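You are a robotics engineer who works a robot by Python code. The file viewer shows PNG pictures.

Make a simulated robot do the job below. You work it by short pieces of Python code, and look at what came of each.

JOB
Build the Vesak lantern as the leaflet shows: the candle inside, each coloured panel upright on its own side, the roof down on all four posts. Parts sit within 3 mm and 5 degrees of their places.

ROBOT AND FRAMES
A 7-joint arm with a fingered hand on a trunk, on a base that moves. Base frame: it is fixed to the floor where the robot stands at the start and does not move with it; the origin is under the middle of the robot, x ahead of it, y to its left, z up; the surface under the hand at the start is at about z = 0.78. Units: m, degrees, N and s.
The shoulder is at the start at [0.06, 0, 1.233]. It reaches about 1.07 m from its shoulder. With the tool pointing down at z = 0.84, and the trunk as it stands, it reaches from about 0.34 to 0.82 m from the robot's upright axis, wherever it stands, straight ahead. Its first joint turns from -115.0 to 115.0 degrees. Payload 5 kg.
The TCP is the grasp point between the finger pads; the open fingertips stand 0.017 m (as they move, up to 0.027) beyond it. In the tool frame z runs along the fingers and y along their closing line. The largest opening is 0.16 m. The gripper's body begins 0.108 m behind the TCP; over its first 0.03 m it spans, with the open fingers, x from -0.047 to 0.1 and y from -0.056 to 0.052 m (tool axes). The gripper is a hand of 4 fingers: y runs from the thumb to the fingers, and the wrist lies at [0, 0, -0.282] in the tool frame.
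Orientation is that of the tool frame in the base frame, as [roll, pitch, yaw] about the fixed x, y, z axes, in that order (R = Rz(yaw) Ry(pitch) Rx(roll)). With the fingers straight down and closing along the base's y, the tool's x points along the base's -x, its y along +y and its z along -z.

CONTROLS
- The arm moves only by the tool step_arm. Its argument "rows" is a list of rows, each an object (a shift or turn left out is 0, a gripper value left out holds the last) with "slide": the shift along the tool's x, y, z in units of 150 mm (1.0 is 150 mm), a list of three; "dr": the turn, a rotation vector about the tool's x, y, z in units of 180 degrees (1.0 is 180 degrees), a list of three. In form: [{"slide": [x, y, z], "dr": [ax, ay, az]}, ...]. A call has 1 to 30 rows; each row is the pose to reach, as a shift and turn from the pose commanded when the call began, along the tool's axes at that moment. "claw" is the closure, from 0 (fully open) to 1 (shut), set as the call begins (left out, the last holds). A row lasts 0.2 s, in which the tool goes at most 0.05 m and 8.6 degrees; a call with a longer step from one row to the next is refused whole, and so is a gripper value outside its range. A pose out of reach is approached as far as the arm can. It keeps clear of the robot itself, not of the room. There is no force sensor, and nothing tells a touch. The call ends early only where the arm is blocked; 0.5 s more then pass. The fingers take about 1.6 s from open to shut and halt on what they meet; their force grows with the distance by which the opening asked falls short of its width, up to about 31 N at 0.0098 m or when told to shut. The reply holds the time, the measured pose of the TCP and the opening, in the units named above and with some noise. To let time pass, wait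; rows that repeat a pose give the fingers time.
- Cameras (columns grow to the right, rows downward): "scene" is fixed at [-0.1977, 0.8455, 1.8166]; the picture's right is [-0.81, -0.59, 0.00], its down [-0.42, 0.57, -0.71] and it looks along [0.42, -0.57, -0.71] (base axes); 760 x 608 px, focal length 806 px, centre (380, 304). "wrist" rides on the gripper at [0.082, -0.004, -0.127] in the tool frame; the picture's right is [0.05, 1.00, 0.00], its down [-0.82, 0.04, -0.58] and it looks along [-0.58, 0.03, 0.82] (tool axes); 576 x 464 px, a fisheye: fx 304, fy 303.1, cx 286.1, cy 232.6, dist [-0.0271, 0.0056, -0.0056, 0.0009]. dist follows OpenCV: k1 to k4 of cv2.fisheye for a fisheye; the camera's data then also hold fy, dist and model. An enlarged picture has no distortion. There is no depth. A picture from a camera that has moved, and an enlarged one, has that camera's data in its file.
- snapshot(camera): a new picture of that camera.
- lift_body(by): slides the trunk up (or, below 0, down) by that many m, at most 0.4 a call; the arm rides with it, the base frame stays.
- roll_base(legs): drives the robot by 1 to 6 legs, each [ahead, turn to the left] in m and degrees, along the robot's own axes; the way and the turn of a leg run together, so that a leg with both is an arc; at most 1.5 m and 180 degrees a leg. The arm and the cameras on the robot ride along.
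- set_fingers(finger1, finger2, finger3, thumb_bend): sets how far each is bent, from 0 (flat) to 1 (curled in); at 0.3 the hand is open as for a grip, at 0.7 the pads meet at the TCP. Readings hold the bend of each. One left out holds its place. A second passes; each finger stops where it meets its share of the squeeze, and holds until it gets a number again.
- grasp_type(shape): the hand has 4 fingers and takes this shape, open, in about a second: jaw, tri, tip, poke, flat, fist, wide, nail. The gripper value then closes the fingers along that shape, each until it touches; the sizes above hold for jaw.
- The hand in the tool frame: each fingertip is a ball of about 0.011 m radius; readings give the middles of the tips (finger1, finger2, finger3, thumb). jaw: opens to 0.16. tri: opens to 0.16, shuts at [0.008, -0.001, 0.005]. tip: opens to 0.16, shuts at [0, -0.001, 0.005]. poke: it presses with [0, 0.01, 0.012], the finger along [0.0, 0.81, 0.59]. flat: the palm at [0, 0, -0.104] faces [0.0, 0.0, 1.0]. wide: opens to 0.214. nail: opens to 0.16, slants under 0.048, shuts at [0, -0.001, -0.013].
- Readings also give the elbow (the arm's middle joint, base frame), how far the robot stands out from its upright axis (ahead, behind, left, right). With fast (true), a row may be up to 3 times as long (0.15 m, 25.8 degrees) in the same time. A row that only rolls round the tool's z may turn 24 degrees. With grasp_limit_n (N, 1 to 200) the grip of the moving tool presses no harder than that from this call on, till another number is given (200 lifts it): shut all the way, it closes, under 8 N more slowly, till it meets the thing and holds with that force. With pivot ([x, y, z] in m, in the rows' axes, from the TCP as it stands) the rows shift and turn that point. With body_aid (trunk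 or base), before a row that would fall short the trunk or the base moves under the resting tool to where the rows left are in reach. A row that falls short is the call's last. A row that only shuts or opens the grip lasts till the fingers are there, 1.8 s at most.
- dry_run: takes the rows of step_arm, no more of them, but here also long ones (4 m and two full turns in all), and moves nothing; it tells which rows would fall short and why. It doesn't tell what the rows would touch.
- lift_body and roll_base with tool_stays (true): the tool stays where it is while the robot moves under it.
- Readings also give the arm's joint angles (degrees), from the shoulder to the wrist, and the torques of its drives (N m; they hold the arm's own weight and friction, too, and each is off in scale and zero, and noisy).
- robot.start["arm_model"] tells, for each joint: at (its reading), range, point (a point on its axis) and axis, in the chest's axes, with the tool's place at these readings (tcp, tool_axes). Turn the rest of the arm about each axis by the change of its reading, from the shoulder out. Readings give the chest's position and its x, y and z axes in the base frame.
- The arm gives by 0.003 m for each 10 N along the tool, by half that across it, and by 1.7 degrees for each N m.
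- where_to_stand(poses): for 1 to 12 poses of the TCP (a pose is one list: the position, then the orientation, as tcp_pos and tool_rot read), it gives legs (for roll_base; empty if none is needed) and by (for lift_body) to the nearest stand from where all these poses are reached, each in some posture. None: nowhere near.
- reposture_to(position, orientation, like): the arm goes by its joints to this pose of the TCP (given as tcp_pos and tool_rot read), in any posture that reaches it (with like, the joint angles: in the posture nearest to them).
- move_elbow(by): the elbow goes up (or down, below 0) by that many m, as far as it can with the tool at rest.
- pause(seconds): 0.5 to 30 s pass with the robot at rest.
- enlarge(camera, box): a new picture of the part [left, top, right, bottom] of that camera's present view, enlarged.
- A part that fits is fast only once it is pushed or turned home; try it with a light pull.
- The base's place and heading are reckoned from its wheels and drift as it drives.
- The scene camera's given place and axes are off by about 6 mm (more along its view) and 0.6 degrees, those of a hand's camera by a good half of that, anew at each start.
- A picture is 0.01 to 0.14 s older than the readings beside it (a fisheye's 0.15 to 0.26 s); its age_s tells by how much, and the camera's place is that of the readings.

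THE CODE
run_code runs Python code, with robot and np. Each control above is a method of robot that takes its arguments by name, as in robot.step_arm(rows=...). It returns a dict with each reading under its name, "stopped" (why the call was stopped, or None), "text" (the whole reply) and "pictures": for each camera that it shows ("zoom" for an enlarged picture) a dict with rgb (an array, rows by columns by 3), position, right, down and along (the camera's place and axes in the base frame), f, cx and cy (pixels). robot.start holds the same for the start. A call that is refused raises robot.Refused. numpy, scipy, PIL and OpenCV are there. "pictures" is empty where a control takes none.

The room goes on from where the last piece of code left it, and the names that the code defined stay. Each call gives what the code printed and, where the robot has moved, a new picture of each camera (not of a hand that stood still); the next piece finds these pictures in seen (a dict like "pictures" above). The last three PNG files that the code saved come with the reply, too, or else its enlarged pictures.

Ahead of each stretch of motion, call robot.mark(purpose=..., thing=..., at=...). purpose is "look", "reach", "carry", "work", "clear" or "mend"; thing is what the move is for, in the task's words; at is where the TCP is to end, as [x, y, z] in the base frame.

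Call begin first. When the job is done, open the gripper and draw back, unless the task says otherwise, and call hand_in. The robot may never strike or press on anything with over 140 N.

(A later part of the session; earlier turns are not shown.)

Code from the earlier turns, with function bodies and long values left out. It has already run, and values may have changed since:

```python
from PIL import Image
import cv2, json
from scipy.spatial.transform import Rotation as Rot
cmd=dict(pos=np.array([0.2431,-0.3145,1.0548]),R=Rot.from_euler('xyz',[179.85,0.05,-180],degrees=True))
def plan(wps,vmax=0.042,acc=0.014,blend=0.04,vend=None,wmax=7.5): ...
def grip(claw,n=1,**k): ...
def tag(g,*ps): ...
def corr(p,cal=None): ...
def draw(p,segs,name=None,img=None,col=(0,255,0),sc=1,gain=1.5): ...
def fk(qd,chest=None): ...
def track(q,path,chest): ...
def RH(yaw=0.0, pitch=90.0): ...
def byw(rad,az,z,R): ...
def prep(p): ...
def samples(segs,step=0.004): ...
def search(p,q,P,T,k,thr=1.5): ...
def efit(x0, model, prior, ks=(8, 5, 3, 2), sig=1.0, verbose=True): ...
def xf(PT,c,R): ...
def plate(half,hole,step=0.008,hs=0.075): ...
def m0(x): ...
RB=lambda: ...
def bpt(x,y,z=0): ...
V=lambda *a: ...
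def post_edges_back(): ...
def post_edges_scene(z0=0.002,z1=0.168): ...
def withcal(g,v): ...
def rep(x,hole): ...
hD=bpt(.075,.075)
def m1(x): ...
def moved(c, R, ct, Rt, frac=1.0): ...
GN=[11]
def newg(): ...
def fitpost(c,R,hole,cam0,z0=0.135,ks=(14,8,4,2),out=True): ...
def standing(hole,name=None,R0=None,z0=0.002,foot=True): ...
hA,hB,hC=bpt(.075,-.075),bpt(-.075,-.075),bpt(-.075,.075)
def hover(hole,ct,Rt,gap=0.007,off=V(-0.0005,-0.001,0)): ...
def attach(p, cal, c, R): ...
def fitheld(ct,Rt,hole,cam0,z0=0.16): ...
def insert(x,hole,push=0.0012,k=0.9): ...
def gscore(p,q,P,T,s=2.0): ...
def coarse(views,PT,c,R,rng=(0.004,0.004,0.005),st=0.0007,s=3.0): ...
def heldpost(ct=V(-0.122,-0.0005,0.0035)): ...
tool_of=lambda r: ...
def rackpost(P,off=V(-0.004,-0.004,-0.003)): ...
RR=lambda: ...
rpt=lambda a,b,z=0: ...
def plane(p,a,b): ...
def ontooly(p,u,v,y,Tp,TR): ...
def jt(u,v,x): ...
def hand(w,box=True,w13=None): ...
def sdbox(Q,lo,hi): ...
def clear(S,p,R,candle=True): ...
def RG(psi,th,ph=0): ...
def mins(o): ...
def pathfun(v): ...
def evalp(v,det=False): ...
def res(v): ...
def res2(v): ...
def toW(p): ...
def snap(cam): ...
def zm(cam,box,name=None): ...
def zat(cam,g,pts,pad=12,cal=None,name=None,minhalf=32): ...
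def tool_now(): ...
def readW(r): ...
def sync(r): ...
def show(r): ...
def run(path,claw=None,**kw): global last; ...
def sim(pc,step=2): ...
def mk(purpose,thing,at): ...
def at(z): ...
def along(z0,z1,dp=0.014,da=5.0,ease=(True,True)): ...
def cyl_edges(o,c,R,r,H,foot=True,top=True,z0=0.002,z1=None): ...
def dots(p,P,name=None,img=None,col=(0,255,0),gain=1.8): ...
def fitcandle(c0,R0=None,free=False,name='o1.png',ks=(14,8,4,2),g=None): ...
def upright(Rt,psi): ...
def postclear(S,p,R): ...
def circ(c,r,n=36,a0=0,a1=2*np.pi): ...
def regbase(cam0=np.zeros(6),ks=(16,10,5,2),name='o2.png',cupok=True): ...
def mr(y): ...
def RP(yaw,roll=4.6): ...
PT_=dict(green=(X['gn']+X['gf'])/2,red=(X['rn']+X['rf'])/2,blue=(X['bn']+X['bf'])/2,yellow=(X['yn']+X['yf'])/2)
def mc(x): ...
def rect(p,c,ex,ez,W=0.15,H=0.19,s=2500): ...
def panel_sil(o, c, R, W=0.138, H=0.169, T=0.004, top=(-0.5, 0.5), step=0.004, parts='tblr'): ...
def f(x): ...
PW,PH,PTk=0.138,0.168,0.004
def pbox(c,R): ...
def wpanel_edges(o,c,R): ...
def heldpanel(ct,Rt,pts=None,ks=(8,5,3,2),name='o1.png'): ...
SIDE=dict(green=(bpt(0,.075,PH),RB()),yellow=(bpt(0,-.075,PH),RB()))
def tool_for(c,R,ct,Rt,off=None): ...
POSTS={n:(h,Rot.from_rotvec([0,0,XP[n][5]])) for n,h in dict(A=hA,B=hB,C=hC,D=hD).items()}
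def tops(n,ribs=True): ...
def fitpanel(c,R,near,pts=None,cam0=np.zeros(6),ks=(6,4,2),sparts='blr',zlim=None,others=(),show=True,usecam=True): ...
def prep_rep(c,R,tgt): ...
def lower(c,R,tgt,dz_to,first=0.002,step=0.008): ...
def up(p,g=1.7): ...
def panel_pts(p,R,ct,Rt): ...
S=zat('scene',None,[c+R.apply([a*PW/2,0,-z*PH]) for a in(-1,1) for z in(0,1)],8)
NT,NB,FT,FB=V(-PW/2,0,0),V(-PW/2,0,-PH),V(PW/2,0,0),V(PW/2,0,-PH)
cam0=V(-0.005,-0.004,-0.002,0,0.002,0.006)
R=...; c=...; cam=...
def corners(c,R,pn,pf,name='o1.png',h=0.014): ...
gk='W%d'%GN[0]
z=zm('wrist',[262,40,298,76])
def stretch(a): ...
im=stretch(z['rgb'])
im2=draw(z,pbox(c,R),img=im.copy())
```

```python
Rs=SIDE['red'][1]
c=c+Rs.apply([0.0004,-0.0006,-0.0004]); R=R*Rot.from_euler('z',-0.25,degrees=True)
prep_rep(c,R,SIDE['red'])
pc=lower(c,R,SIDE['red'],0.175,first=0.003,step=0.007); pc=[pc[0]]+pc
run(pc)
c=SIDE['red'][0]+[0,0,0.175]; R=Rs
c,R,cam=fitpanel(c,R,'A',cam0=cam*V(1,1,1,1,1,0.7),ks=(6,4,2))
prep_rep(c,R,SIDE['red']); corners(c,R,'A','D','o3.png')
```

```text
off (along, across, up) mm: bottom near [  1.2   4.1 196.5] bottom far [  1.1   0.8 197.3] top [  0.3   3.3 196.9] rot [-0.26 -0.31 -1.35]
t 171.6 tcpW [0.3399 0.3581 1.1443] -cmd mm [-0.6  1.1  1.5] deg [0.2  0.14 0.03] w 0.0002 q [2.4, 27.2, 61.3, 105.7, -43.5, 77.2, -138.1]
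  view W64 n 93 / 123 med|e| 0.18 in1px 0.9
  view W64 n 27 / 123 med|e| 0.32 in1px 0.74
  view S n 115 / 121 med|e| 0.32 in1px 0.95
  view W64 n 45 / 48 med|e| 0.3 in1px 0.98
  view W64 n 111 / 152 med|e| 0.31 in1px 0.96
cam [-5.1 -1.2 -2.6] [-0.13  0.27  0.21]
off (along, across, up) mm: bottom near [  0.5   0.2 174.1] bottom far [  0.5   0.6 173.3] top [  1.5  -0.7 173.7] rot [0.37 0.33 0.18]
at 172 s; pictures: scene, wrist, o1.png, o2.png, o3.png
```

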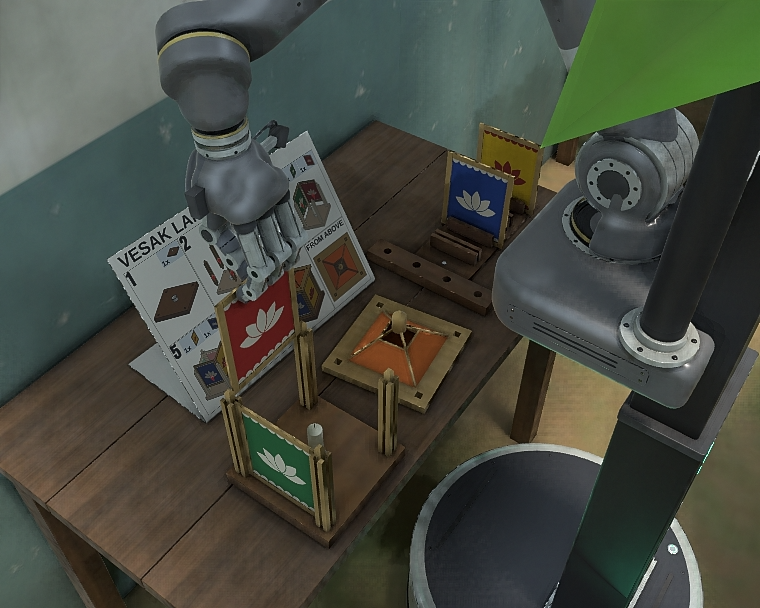

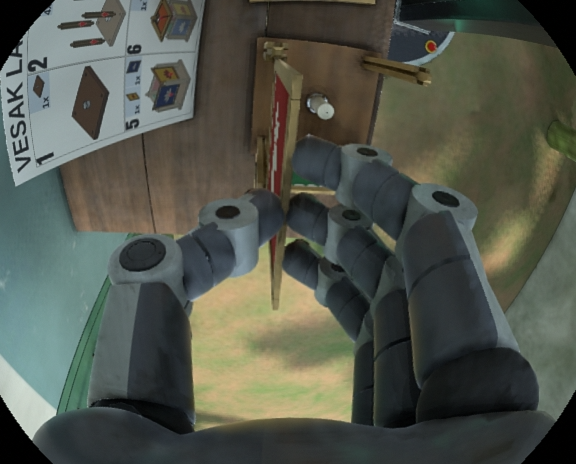

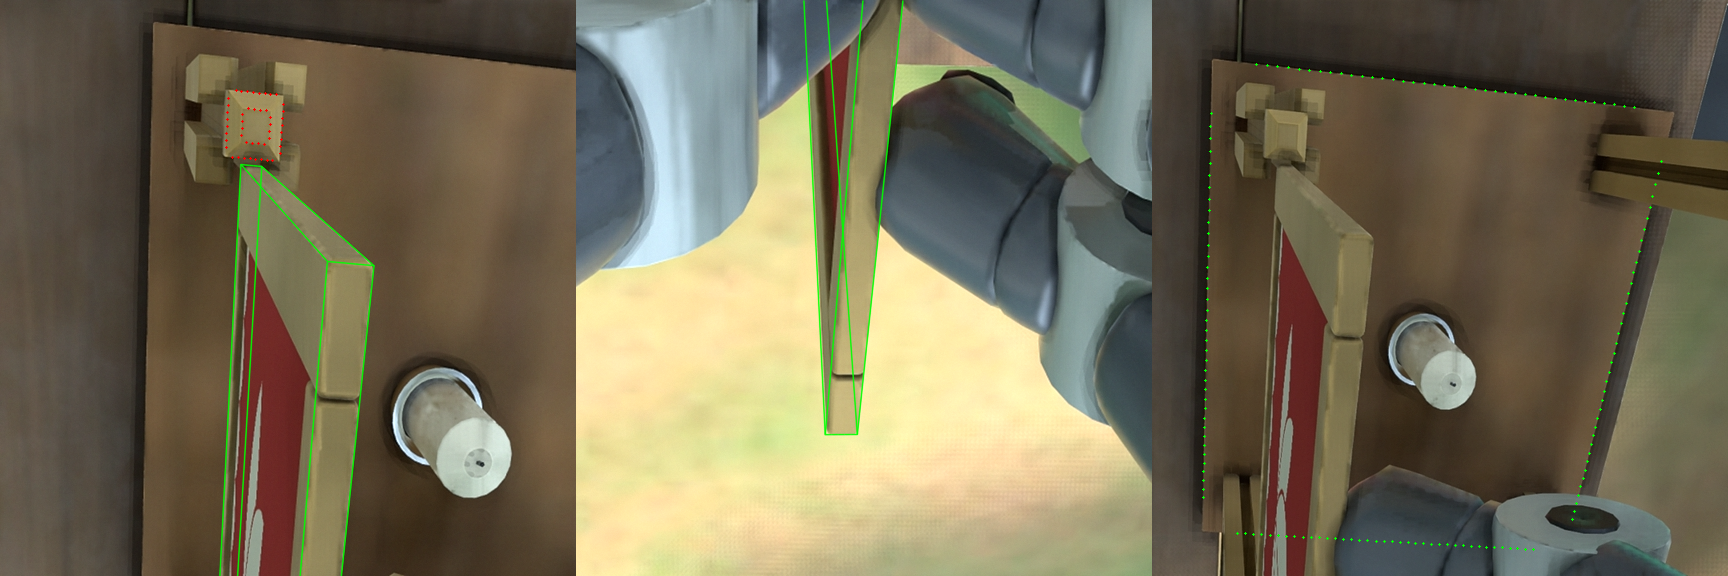

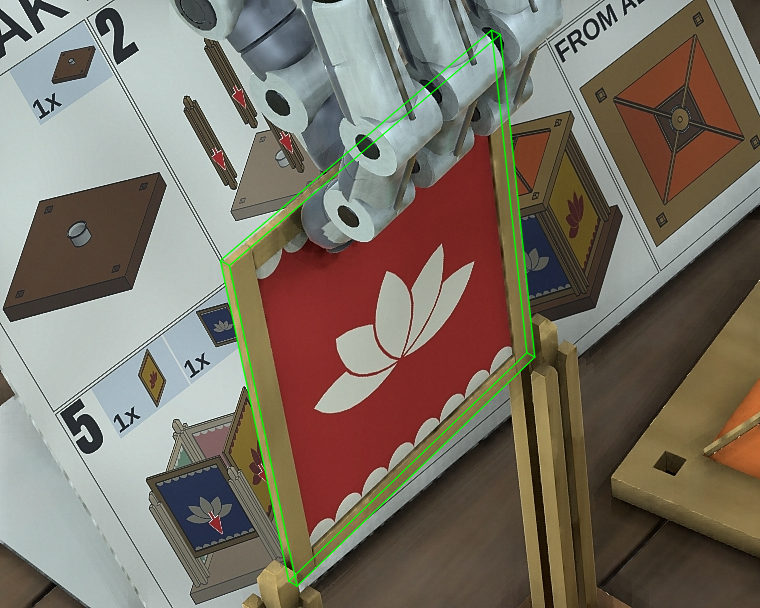

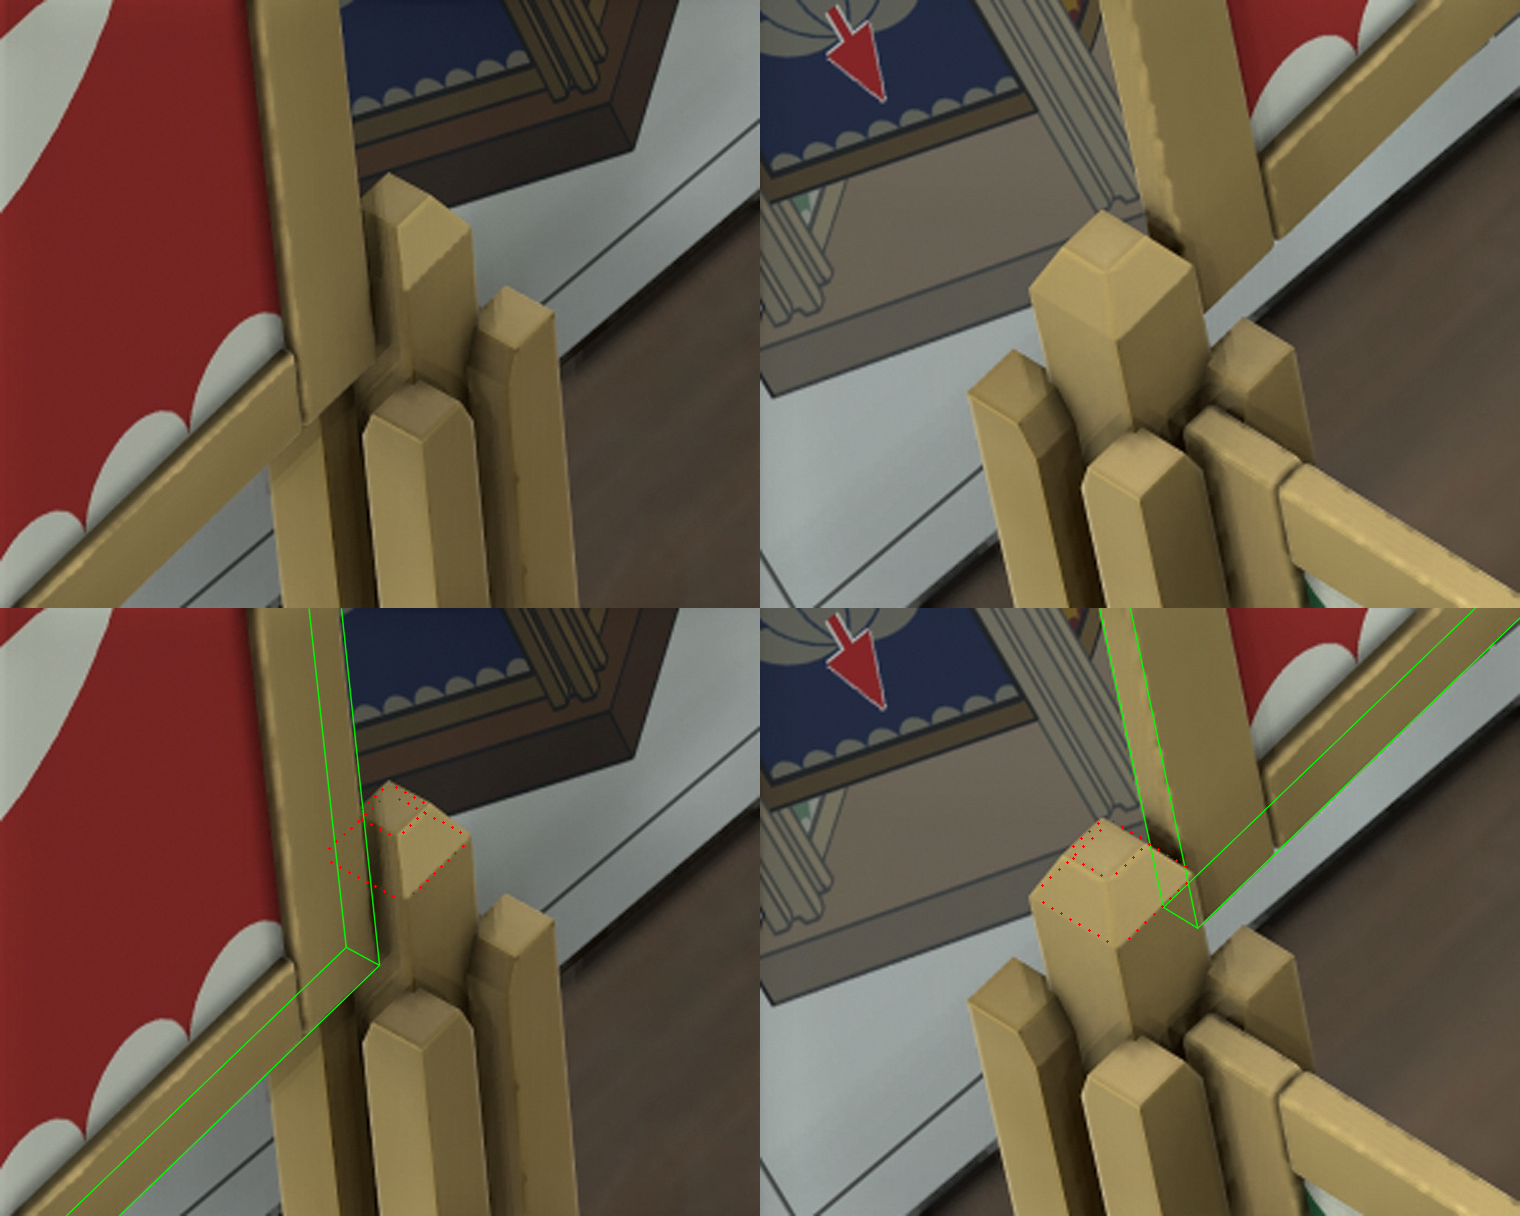

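```python
def inhand_shift(ref):
    B=zm('wrist',[240,225,320,335])['rgb']; A=zm('wrist',[240,35,330,135])['rgb']; out=[]
    for im,r,(x0,y0,x1,y1) in((A,ref[0],ref[2]),(B,ref[1],ref[3])):
        gr=lambda a:cv2.GaussianBlur(cv2.cvtColor(a,cv2.COLOR_RGB2GRAY),(0,0),1.5).astype(np.float32)
        res=cv2.matchTemplate(gr(im)[max(y0-60,0):y1+60,x0-60:x1+60],gr(r)[y0:y1,x0:x1],cv2.TM_CCOEFF_NORMED); _,v,_,l=cv2.minMaxLoc(res)
        out.append((l[0]-60,l[1]-min(60,y0),round(v,2)))
    Image.fromarray(np.hstack([A,B])).save('o1.png'); return out
def refnow(): return [zm('wrist',[240,35,330,135])['rgb'],zm('wrist',[240,225,320,335])['rgb'],(300,380,358,420),(254,355,284,400)]
def seat(c,R,name,travel_less=0.0008):
    tgt=SIDE[name]; ref=refnow(); h=c[2]-tgt[0][2]
    run(lower(c,R,tgt,0.153,first=0.002,step=0.005))
    s=inhand_shift(ref); print('shift in the pinch (px)',s)
    if max(abs(s[0][1]),abs(s[1][1]))>10 or min(s[0][2],s[1][2])<0.6: print('NOT going on'); return False
    run(plan([(cmd['pos']+[0,0,-0.153+travel_less],cmd['R'])],vmax=0.022,acc=0.006,vend=(0.004,0.004)))
    print('shift in the pinch (px)',inhand_shift(ref))
    S=zat('scene',None,[tgt[0]+tgt[1].apply([a*PW/2,0,-z*PH]) for a in(-1,1) for z in(0,1)],8); draw(S,pbox(*tgt),'o2.png'); return True
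seat(c,R,'red')
```

```text
t 172.8 tcpW [0.3402 0.3563 1.1239] -cmd mm [0.4 0.8 1.8] deg [0.17 0.22 0.21] w 0.0002 q [2.0, 28.3, 60.4, 107.7, -43.8, 73.5, -135.9]
shift in the pinch (px) [(0, 0, 0.99), (0, 0, 1.0)]
t 175.5 tcpW [0.34   0.3551 0.9719] -cmd mm [ 0.2 -0.4  2. ] deg [0.17 0.12 0.21] w 0.0002 q [-6.7, 41.9, 49.2, 113.3, -52.9, 54.7, -119.8]
shift in the pinch (px) [(0, 0, 0.93), (-1, 2, 0.91)]
at 175 s; pictures: scene, wrist, o1.png, o2.png
```

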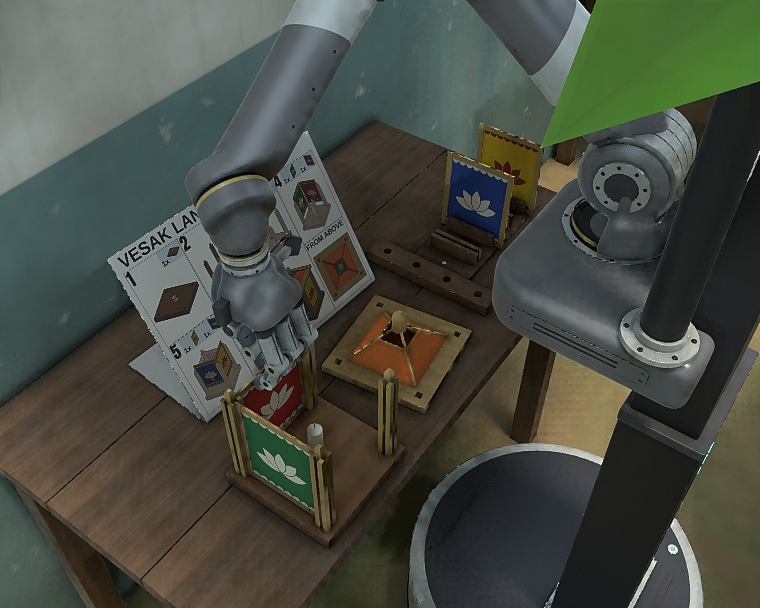

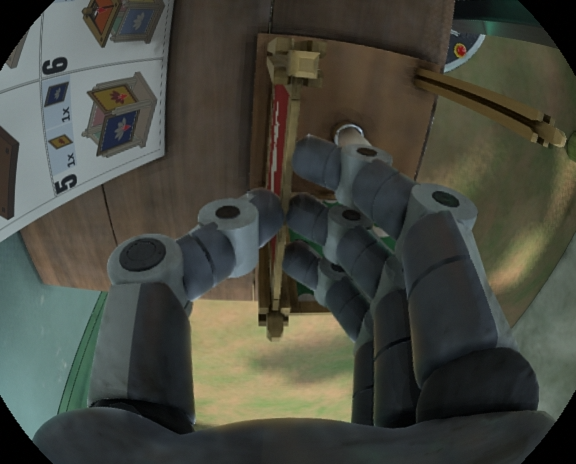

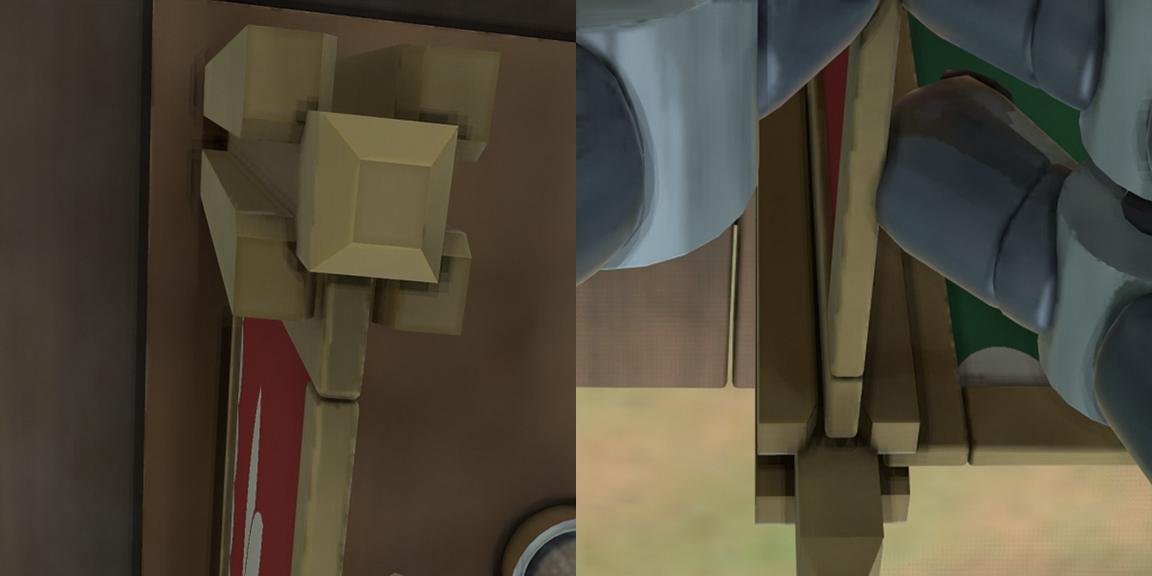

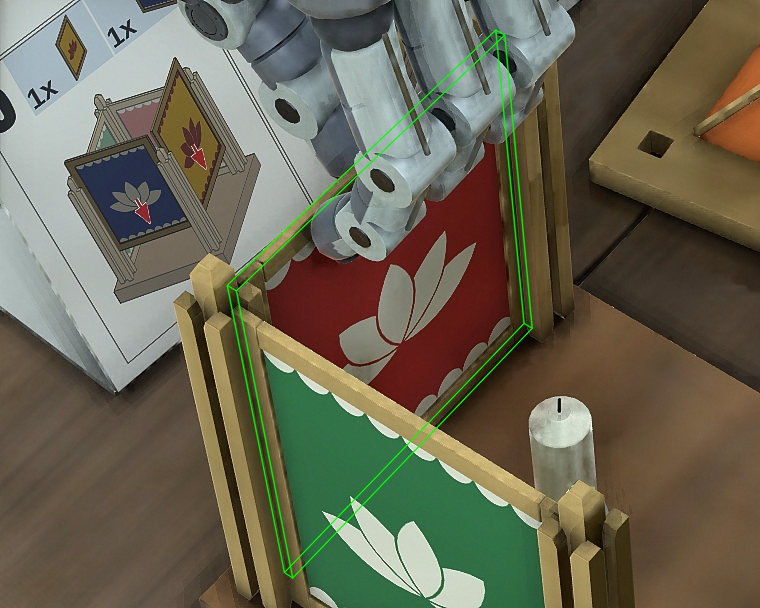

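```python
gY=PT_['yellow']+V(-0.003,0.0,-0.0028)
wp=[(V(cmd['pos'][0],cmd['pos'][1],1.07),cmd['R']),(V(0.345,0.05,1.08),RP(25)),(V(gY[0],gY[1],1.055),RP(0.6)),(gY,RP(0.6))]
pc=plan(wp,vend=(0.008,0.015)); ok=sim(pc,3)
for p,R_ in pc[:9]: print(p.round(3),(postclear(hand(0.03),p-V(0.005,0.003,0),R_)*1e3).round(0))
if ok:
    mk('clear','red panel',cmd['pos']+[0,0,0.07]); grip(0.82)
    mk('reach','yellow panel',gY); run(pc)
    g=newg(); A=zm('wrist',[240,35,330,135]); B=zm('wrist',[240,225,320,335]); tag(g,A,B)
    Image.fromarray(np.hstack([up(A,1.4),up(B,1.4)])).save('o1.png')
```

```text
[0.34  0.355 0.977] [  -6.   41.   50.  113.  -52.   56. -120.] 0.0001 elbow [0.28 0.06 1.51] wrist [0.36 0.36 1.26]
[0.34  0.339 1.065] [   2.   32.   57.  113.  -45.   65. -128.] 0.0 elbow [0.24 0.03 1.55] wrist [0.36 0.34 1.35]
[0.342 0.242 1.074] [  19.   20.   60.  124.  -33.   57. -121.] 0.0 elbow [ 0.17 -0.02  1.59] wrist [0.36 0.23 1.35]
[0.343 0.139 1.077] [  39.    8.   61.  133.  -18.   53. -124.] 0.0 elbow [ 0.09 -0.02  1.61] wrist [0.36 0.12 1.36]
[0.345 0.034 1.079] [  52.    1.   55.  136.   -9.   52. -130.] 0.0 elbow [ 0.06 -0.    1.62] wrist [0.35 0.01 1.36]
[ 0.346 -0.092  1.071] [  62.    5.   45.  134.  -13.   52. -138.] 0.0 elbow [ 0.07 -0.04  1.62] wrist [ 0.35 -0.11  1.35]
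[ 0.346 -0.217  1.063] [  68.   14.   36.  125.  -21.   54. -142.] 0.0 elbow [ 0.08 -0.11  1.6 ] wrist [ 0.35 -0.24  1.34]
[ 0.347 -0.341  1.047] [  72.   25.   29.  112.  -27.   58. -144.] 0.0 elbow [ 0.09 -0.18  1.57] wrist [ 0.35 -0.36  1.33]
[ 0.347 -0.353  0.97 ] [  69.   34.   26.  112.  -29.   48. -138.] 0.0 elbow [ 0.12 -0.22  1.53] wrist [ 0.35 -0.38  1.25]
[ 0.347 -0.353  0.956] [  69.   36.   25.  112.  -30.   47. -137.] 0.0 elbow [ 0.12 -0.23  1.53] wrist [ 0.35 -0.38  1.24]
27 every row is in reach
[0.34  0.355 0.977] [25. 95. 95. 30.]
[0.34  0.355 0.999] [ 32. 102. 102.  36.]
[0.34  0.355 1.034] [ 48. 115. 116.  52.]
[0.34  0.339 1.065] [ 67. 128. 139.  83.]
[0.341 0.31  1.071] [ 68. 128. 156. 104.]
[0.341 0.276 1.073] [ 67. 128. 176. 129.]
[0.342 0.242 1.074] [ 69. 134. 199. 157.]
[0.342 0.208 1.075] [ 76. 146. 225. 187.]
[0.343 0.174 1.076] [ 93. 160. 252. 217.]
t 176.8 tcpW [0.3401 0.3553 0.9715] -cmd mm [ 0.3 -0.2  1.6] deg [0.07 0.11 0.21] w 0.0275 q [-6.8, 42.0, 49.1, 113.2, -53.0, 54.7, -119.8]
t 182.6 tcpW [ 0.3479 -0.3533  0.9583] -cmd mm [ 1.  -0.8  2.1] deg [-0.1   0.2  -0.05] w 0.0273 q [67.2, 35.5, 23.5, 111.7, -28.7, 46.4, -137.4]
at 183 s; pictures: scene, wrist, o1.png
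```

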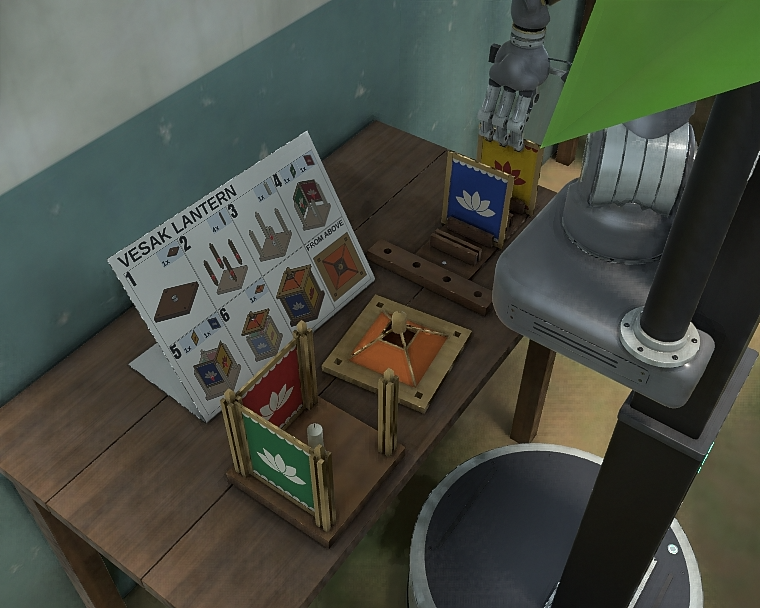

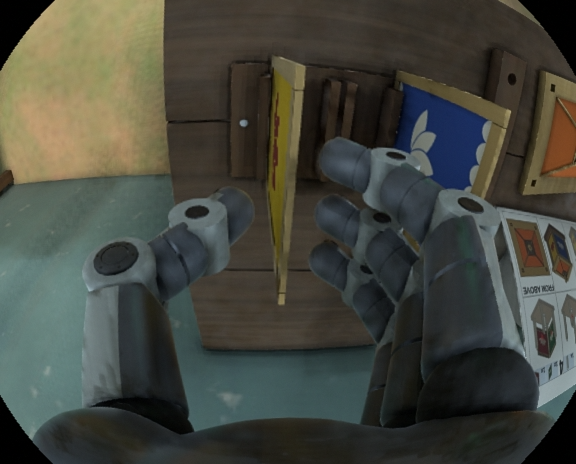

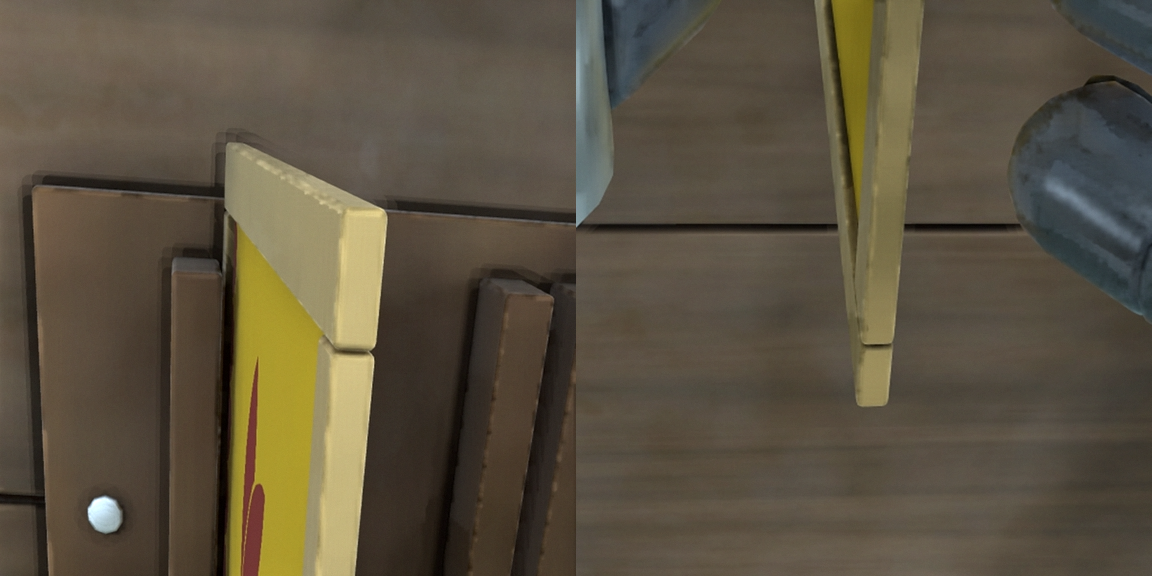

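```python
ct,Rt=heldpanel(V(0,0,0),RP(0).inv(),pts=((365,209),(237,142),(296,406)),ks=(4,3,2))
Tp,TR=tool_now(); print(Tp+TR.apply(ct),(TR*Rt).as_euler('xyz',degrees=True))
```

```text
view W66 n 88 / 123 med|e| 0.1 in1px 0.88
  view W66 n 25 / 123 med|e| 0.17 in1px 0.8
panel top in tool [0.0036 0.0014 0.0002] rot vs tool [-6.28 -0.24 -0.38] sd [0.  0.  0.1 0.4 0.4 0.3]
[ 0.3435 -0.3526  0.957 ] [-1.6474 -0.0919  0.1373]
at 183 s; pictures: o1.png
```

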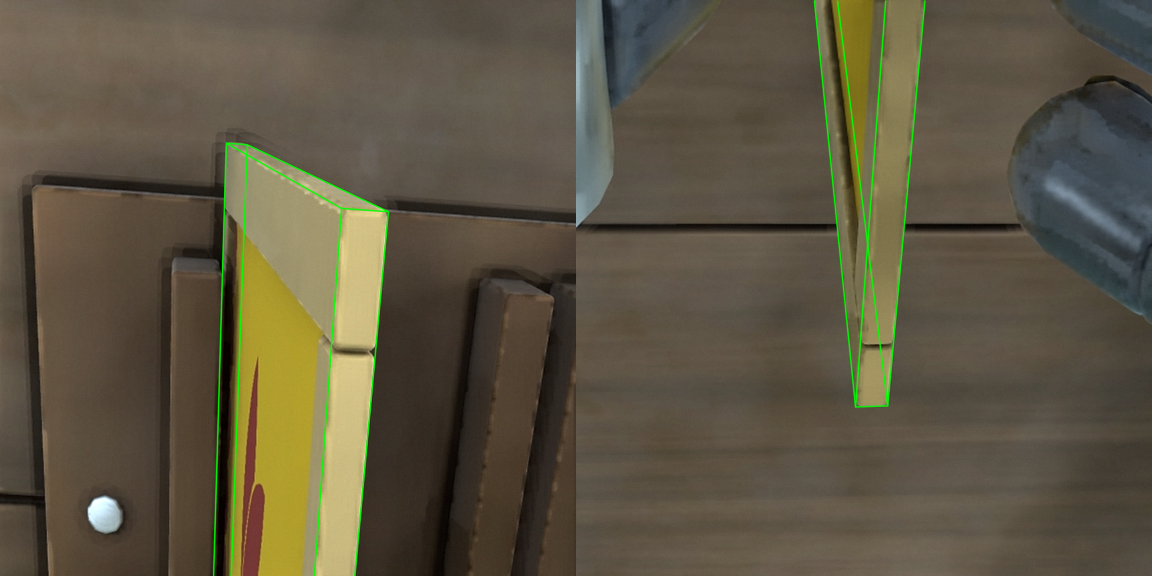

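```python
p=cmd['pos']+V(-0.0036,-0.0005,-0.0015)
run([(p,cmd['R'])],claw=1.0,grasp_limit_n=12); grip(1.0)
ct,Rt=heldpanel(V(0,-0.0015,-0.0012),RP(0).inv(),pts=((333,256),(255,165),(267,433)),ks=(6,4,3,2))
ct0,Rt0=V(ct[0],-0.0005,ct[2]),RP(0).inv()*Rot.from_euler('z',-1.2,degrees=True)
ph,Rh=tool_for(SIDE['yellow'][0]+[0,0,0.196],SIDE['yellow'][1],ct0,Rt0,V(0.006,0.003,0))
print(ph,Rh.as_euler('xyz',degrees=True))
p0=cmd['pos']
wp=[(V(p0[0],p0[1],1.155),cmd['R']),(V(0.35,-0.17,1.16),RP(1)),(V(0.35,0.03,1.16),RP(1)),(V(ph[0]+0.01,ph[1]-0.04,1.185),Rh),(ph,Rh)]
pc=plan(wp,vmax=0.036,acc=0.008); ok=sim(pc,2)
for p,R_ in pc:
    P=panel_pts(p,R_,ct0,Rt0); d=min(np.linalg.norm(P-(h+[0,0,.188]),axis=1).min() for h in (hA,hB,hC,hD)); print(p.round(3),round(P[:,2].min(),3),round(P[:,1].max(),3),round(d,3))
```

```text
t 183.3 tcpW [ 0.3439 -0.3538  0.9564] -cmd mm [ 0.6 -0.8  1.7] deg [-0.1   0.2  -0.15] w 0.015 q [67.5, 35.3, 23.5, 112.2, -28.6, 46.0, -137.5]
t 184.3 tcpW [ 0.344  -0.3539  0.9563] -cmd mm [ 0.7 -0.9  1.6] deg [-0.1   0.2  -0.15] w 0.0008 q [67.5, 35.4, 23.5, 112.2, -28.7, 46.0, -137.5]
  view W67 n 57 / 123 med|e| 0.3 in1px 0.95
  view W67 n 20 / 123 med|e| 0.17 in1px 0.85
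panel top in tool [ 0.0013 -0.0015 -0.0024] rot vs tool [-4.32 -0.77 -0.28] sd [0.1 0.1 0.9 0.6 0.6 0.3]
[0.2677 0.282  1.1633] [ 175.4       0.     -178.0324]
[ 0.343 -0.353  0.959] [  68.   35.   24.  112.  -28.   46. -138.] 0.0 elbow [ 0.12 -0.23  1.53] wrist [ 0.34 -0.38  1.24]
[ 0.343 -0.353  0.991] [  69.   31.   25.  112.  -28.   51. -141.] 0.0 elbow [ 0.11 -0.21  1.54] wrist [ 0.34 -0.38  1.27]
[ 0.343 -0.353  1.054] [  71.   25.   28.  110.  -27.   60. -146.] 0.0 elbow [ 0.09 -0.18  1.57] wrist [ 0.34 -0.38  1.33]
[ 0.343 -0.352  1.125] [  73.   19.   29.  107.  -26.   71. -152.] 0.0 elbow [ 0.08 -0.15  1.59] wrist [ 0.34 -0.37  1.41]
[ 0.345 -0.298  1.157] [  72.   11.   32.  111.  -23.   73. -151.] 0.0 elbow [ 0.07 -0.1   1.61] wrist [ 0.35 -0.32  1.44]
[ 0.348 -0.226  1.158] [  70.    4.   35.  119.  -18.   71. -147.] 0.0 elbow [ 0.06 -0.05  1.62] wrist [ 0.35 -0.25  1.44]
[ 0.35  -0.155  1.16 ] [  66.   -2.   38.  124.  -13.   70. -142.] 0.0 elbow [ 0.04 -0.01  1.62] wrist [ 0.35 -0.18  1.44]
[ 0.35  -0.084  1.16 ] [  62.   -8.   42.  129.   -8.   70. -137.] 0.0 elbow [0.03 0.03 1.62] wrist [ 0.35 -0.11  1.44]
[ 0.35  -0.013  1.16 ] [  58.  -12.   48.  131.   -4.   70. -130.] 0.0 elbow [0.01 0.06 1.62] wrist [ 0.35 -0.04  1.44]
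[0.34  0.057 1.163] [  54.  -17.   52.  132.    1.   71. -125.] 0.0 elbow [-0.01  0.09  1.61] wrist [0.34 0.03 1.44]
[0.318 0.124 1.171] [  37.  -18.   48.  132.    1.   72. -113.] 0.0027 elbow [-0.04  0.08  1.61] wrist [0.32 0.1  1.45]
[0.295 0.191 1.179] [  27.  -18.   50.  131.    1.   72. -101.] 0.0012 elbow [-0.06  0.07  1.61] wrist [0.3  0.17 1.46]
[0.276 0.25  1.179] [ 25. -17.  58. 128.   2.  71. -91.] 0.0 elbow [-0.05  0.07  1.61] wrist [0.28 0.23 1.46]
[0.269 0.278 1.165] [ 28. -14.  66. 127.   1.  68. -84.] 0.0 elbow [-0.04  0.07  1.61] wrist [0.27 0.26 1.45]
[0.268 0.282 1.163] [ 28. -14.  67. 127.   1.  67. -82.] 0.0001 elbow [-0.03  0.07  1.61] wrist [0.27 0.26 1.44]
28 every row is in reach
[ 0.343 -0.353  0.959] 0.793 -0.356 0.666
[ 0.343 -0.353  0.971] 0.806 -0.356 0.662
[ 0.343 -0.353  0.991] 0.826 -0.356 0.657
[ 0.343 -0.353  1.019] 0.853 -0.356 0.65
[ 0.343 -0.353  1.054] 0.888 -0.356 0.644
[ 0.343 -0.353  1.089] 0.924 -0.356 0.639
[ 0.343 -0.352  1.125] 0.959 -0.355 0.636
[ 0.344 -0.333  1.152] 0.987 -0.336 0.616
[ 0.345 -0.298  1.157] 0.991 -0.301 0.581
[ 0.347 -0.262  1.157] 0.992 -0.265 0.545
[ 0.348 -0.226  1.158] 0.993 -0.23 0.509
[ 0.349 -0.191  1.159] 0.994 -0.194 0.474
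[ 0.35  -0.155  1.16 ] 0.994 -0.159 0.438
[ 0.35 -0.12  1.16] 0.994 -0.123 0.403
[ 0.35  -0.084  1.16 ] 0.994 -0.088 0.367
[ 0.35  -0.049  1.16 ] 0.994 -0.052 0.332
[ 0.35  -0.013  1.16 ] 0.994 -0.016 0.296
[0.348 0.023 1.161] 0.995 0.019 0.26
[0.34  0.057 1.163] 0.998 0.054 0.226
[0.329 0.091 1.167] 1.002 0.087 0.193
[0.318 0.124 1.171] 1.006 0.121 0.159
[0.306 0.158 1.175] 1.009 0.155 0.127
[0.295 0.191 1.179] 1.013 0.188 0.094
[0.284 0.224 1.182] 1.016 0.221 0.064
[0.276 0.25  1.179] 1.013 0.247 0.04
[0.271 0.268 1.171] 1.005 0.265 0.021
[0.269 0.278 1.165] 1.0 0.276 0.011
[0.268 0.282 1.163] 0.998 0.279 0.009
at 184 s; pictures: scene, wrist, o1.png
```

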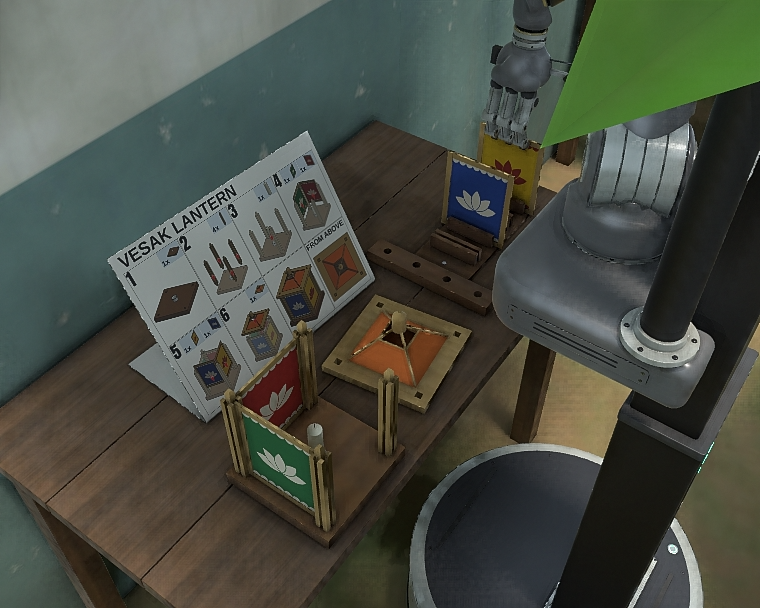

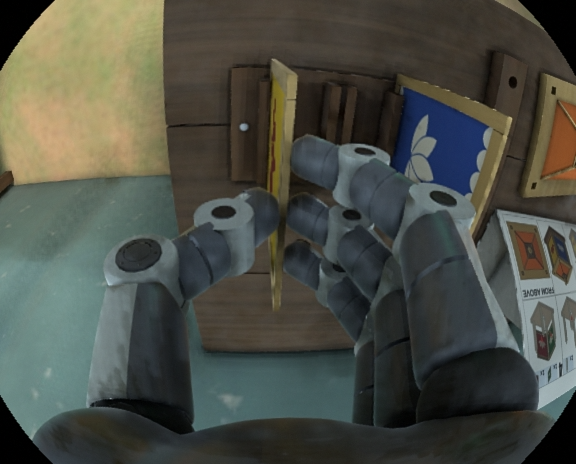

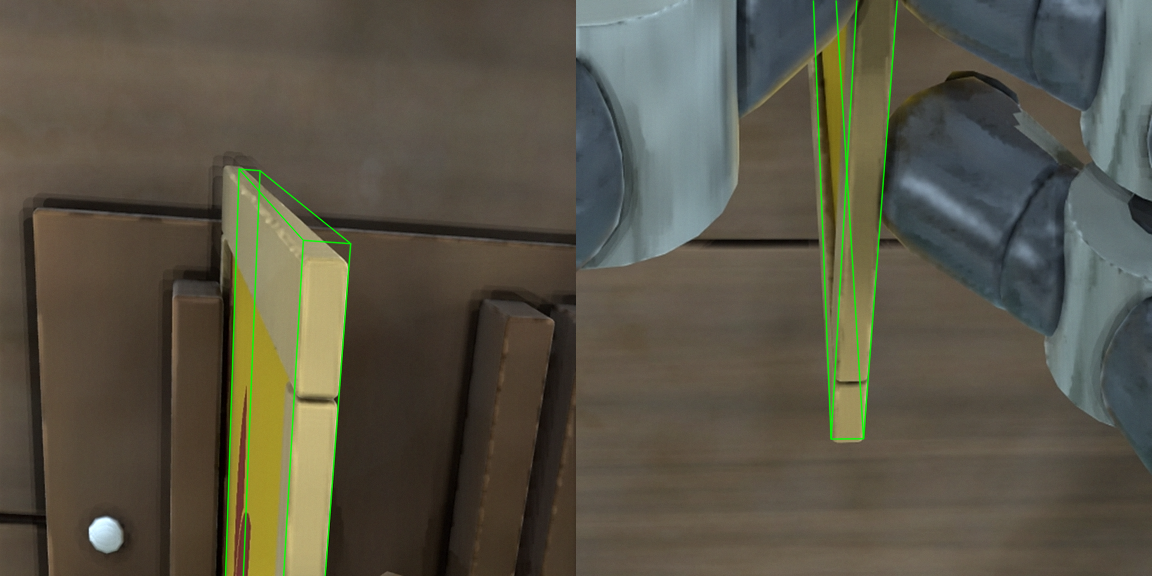

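```python
ct,Rt=heldpanel(V(0,-0.0015,-0.0012),RP(0).inv(),pts=((326,262),(233,166),(272,441)),ks=(4,3,2),name='o3.png')
ct0=V(ct[0],-0.0005,ct[2])
ph,Rh=tool_for(SIDE['yellow'][0]+[0,0,0.196],SIDE['yellow'][1],ct0,Rt0,V(0.006,0.003,0)); print(ph)
wp=[(V(p0[0],p0[1],1.155),cmd['R']),(V(0.36,-0.12,1.155),RP(1)),(V(0.36,0.10,1.15),RP(1)),(V(ph[0]+0.012,ph[1]-0.02,1.18),Rh),(ph,Rh)]
pc=plan(wp,vmax=0.036,acc=0.008); ok=sim(pc,3); dm=1
for p,R_ in pc[17:]:
    P=panel_pts(p,R_,ct0,Rt0); d=min(np.linalg.norm(P-(h+[0,0,.188]),axis=1).min() for h in (hA,hB,hC,hD)); print(p.round(3),round(P[:,2].min(),3),round(d,3)); dm=min(dm,d)
if ok and dm>0.007 and abs(ct[0])<0.002:
    mk('carry','yellow panel',ph-[0,0,0.196]); run(pc)
    A=zm('wrist',[240,35,330,135]); B=zm('wrist',[240,225,320,335]); Image.fromarray(np.hstack([up(A,1.4),up(B,1.4)])).save('o1.png')
    Tp,TR=tool_now(); c=Tp-V(0.006,0.003,0.002)+TR.apply(ct0); R=TR*Rt0
    S=zat('scene',None,[c+R.apply([a*PW/2,0,-z*PH]) for a in(-1,1) for z in(0,1)],8); draw(S,pbox(c,R),'o2.png')
```

```text
view W68 n 91 / 123 med|e| 0.16 in1px 0.92
  view W68 n 27 / 123 med|e| 0.19 in1px 0.89
panel top in tool [-0.0002 -0.0015 -0.0025] rot vs tool [-5.37 -0.21 -0.24] sd [0.  0.  0.1 0.4 0.5 0.3]
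[0.2663 0.282  1.1633]
[ 0.343 -0.353  0.959] [  68.   35.   24.  112.  -28.   46. -138.] 0.0 elbow [ 0.12 -0.23  1.53] wrist [ 0.34 -0.38  1.24]
[ 0.343 -0.353  1.02 ] [  70.   28.   26.  111.  -27.   55. -143.] 0.0 elbow [ 0.1  -0.2   1.56] wrist [ 0.34 -0.38  1.3 ]
[ 0.343 -0.352  1.127] [  73.   19.   29.  107.  -26.   71. -152.] 0.0 elbow [ 0.08 -0.14  1.59] wrist [ 0.34 -0.37  1.41]
[ 0.35  -0.258  1.155] [  71.    8.   33.  115.  -21.   71. -148.] 0.0 elbow [ 0.06 -0.07  1.61] wrist [ 0.35 -0.28  1.44]
[ 0.358 -0.151  1.155] [  65.   -1.   39.  124.  -14.   69. -140.] 0.0 elbow [ 0.05 -0.01  1.62] wrist [ 0.36 -0.17  1.44]
[ 0.36  -0.043  1.153] [  59.   -8.   46.  129.   -7.   68. -130.] 0.0 elbow [0.03 0.04 1.62] wrist [ 0.36 -0.07  1.43]
[0.36  0.065 1.151] [  53.  -10.   56.  130.   -2.   67. -116.] 0.0 elbow [0.01 0.06 1.62] wrist [0.36 0.04 1.43]
[0.327 0.165 1.162] [  46.  -18.   62.  130.    4.   70. -108.] 0.0 elbow [-0.03  0.1   1.61] wrist [0.33 0.14 1.44]
[0.283 0.253 1.176] [ 32. -18.  64. 127.   3.  72. -93.] 0.0002 elbow [-0.05  0.09  1.61] wrist [0.28 0.23 1.46]
[0.266 0.282 1.163] [ 33. -18.  70. 127.   5.  69. -87.] 0.0001 elbow [-0.05  0.09  1.61] wrist [0.27 0.26 1.44]
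[0.266 0.282 1.163] [ 33. -18.  70. 127.   5.  69. -87.] 0.0001 elbow [-0.05  0.09  1.61] wrist [0.27 0.26 1.44]
28 every row is in reach
[0.36  0.029 1.152] 0.986 0.254
[0.36  0.065 1.151] 0.985 0.218
[0.355 0.1   1.152] 0.986 0.183
[0.343 0.134 1.156] 0.991 0.149
[0.327 0.165 1.162] 0.996 0.118
[0.311 0.197 1.168] 1.002 0.087
[0.296 0.228 1.174] 1.008 0.058
[0.283 0.253 1.176] 1.011 0.036
[0.273 0.27  1.173] 1.007 0.021
[0.268 0.279 1.166] 1.0 0.011
[0.266 0.282 1.163] 0.998 0.009
t 190.3 tcpW [0.2667 0.282  1.1643] -cmd mm [0.4 0.1 1. ] deg [ 0.2   0.01 -0.12] w 0.0007 q [14.5, -9.3, 56.6, 127.5, -3.7, 65.0, -76.1]
at 190 s; pictures: scene, wrist, o3.png, o1.png, o2.png
```

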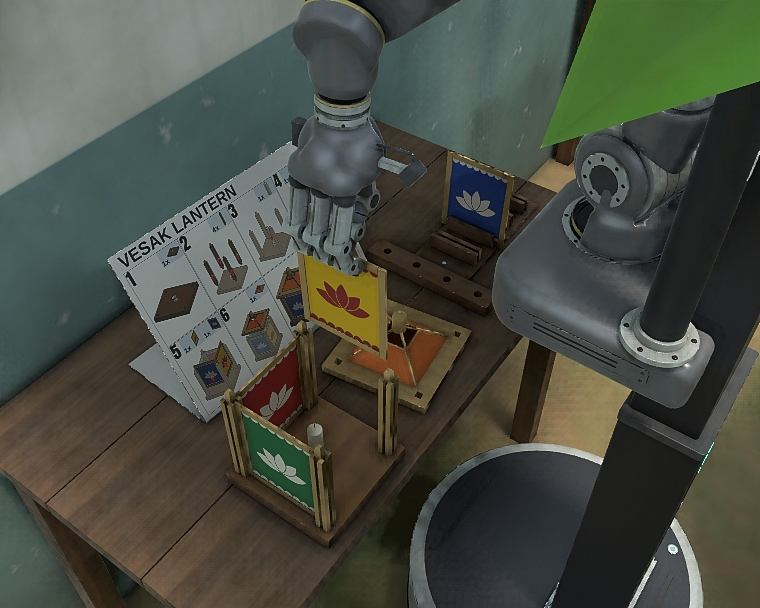

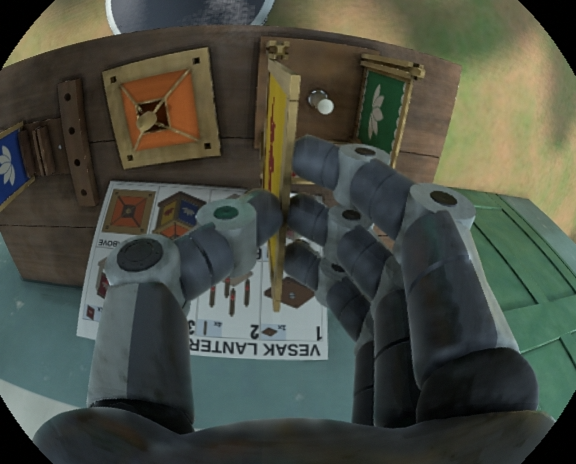

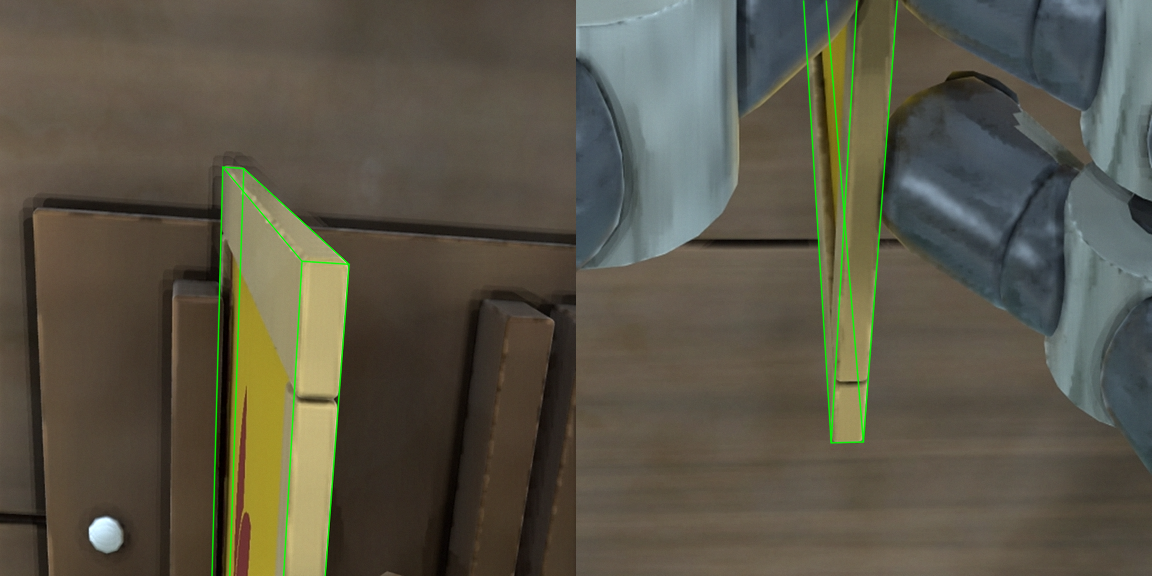

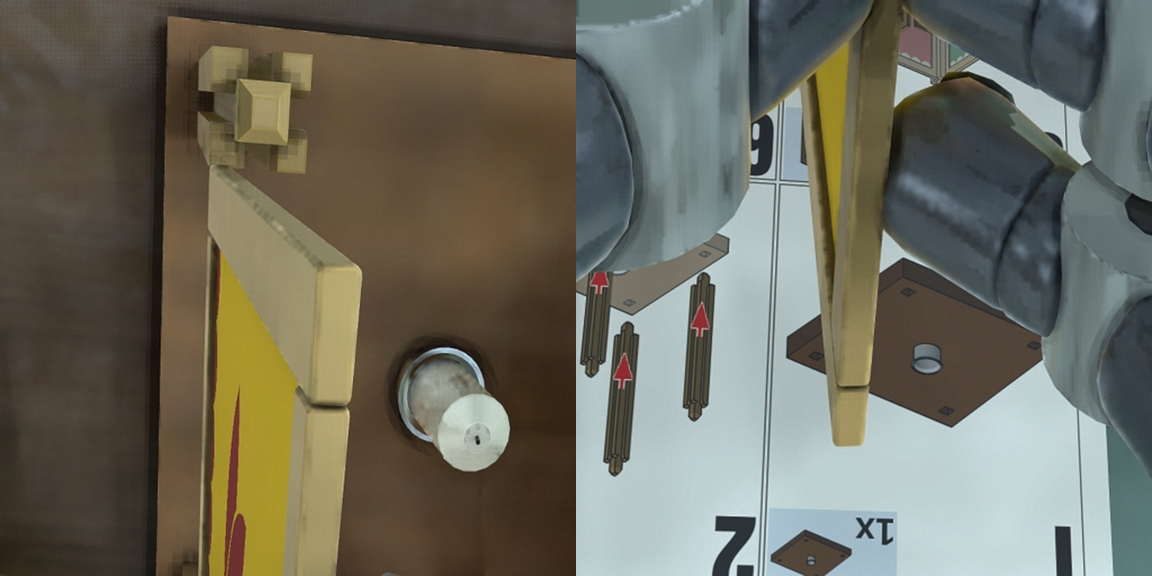

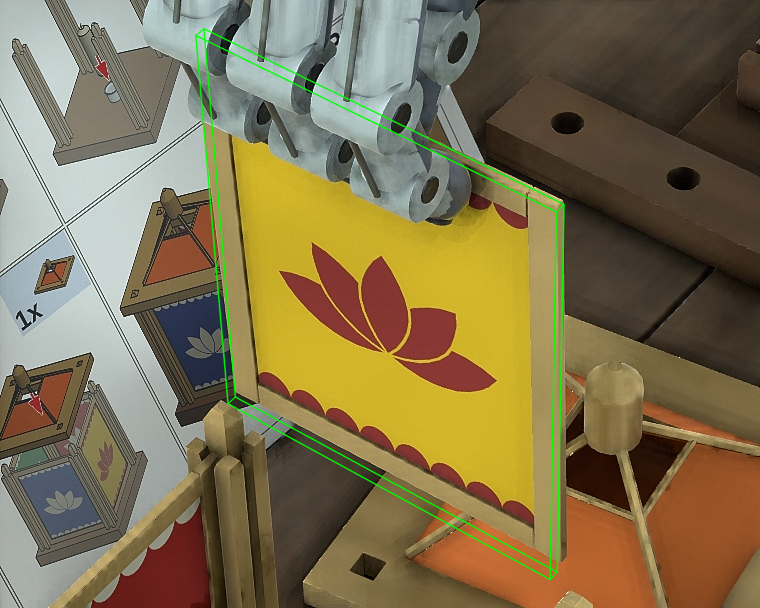

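```python
cam0=V(-0.005,-0.003,-0.002,0,0.002,0.005)
c,R,cam=fitpanel(c,R,'B',pts=[('A',NT,(339,265)),('A',NB,(221,165)),('B',FT,(272,446)),('A','B',(263,111)),(S,NB,(563,561)),(S,NT,(561,203))],cam0=cam0,ks=(4,3,2))
prep_rep(c,R,SIDE['yellow']); corners(c,R,'B','A','o3.png')
```

```text
view W69 n 93 / 123 med|e| 0.09 in1px 0.96
  view W69 n 27 / 123 med|e| 0.36 in1px 0.78
  view S n 114 / 121 med|e| 0.23 in1px 0.97
  view W69 n 48 / 48 med|e| 0.13 in1px 0.9
  view W69 n 99 / 152 med|e| 0.26 in1px 0.92
cam [-4.2 -4.3 -3. ] [-0.06  0.12  0.38]
off (along, across, up) mm: bottom near [  3.3  -8.  194.5] bottom far [  3.2  -6.2 194.4] top [  3.3  -1.4 194.4] rot [-1.96  0.02  0.74]
at 190 s; pictures: o1.png, o2.png, o3.png
```

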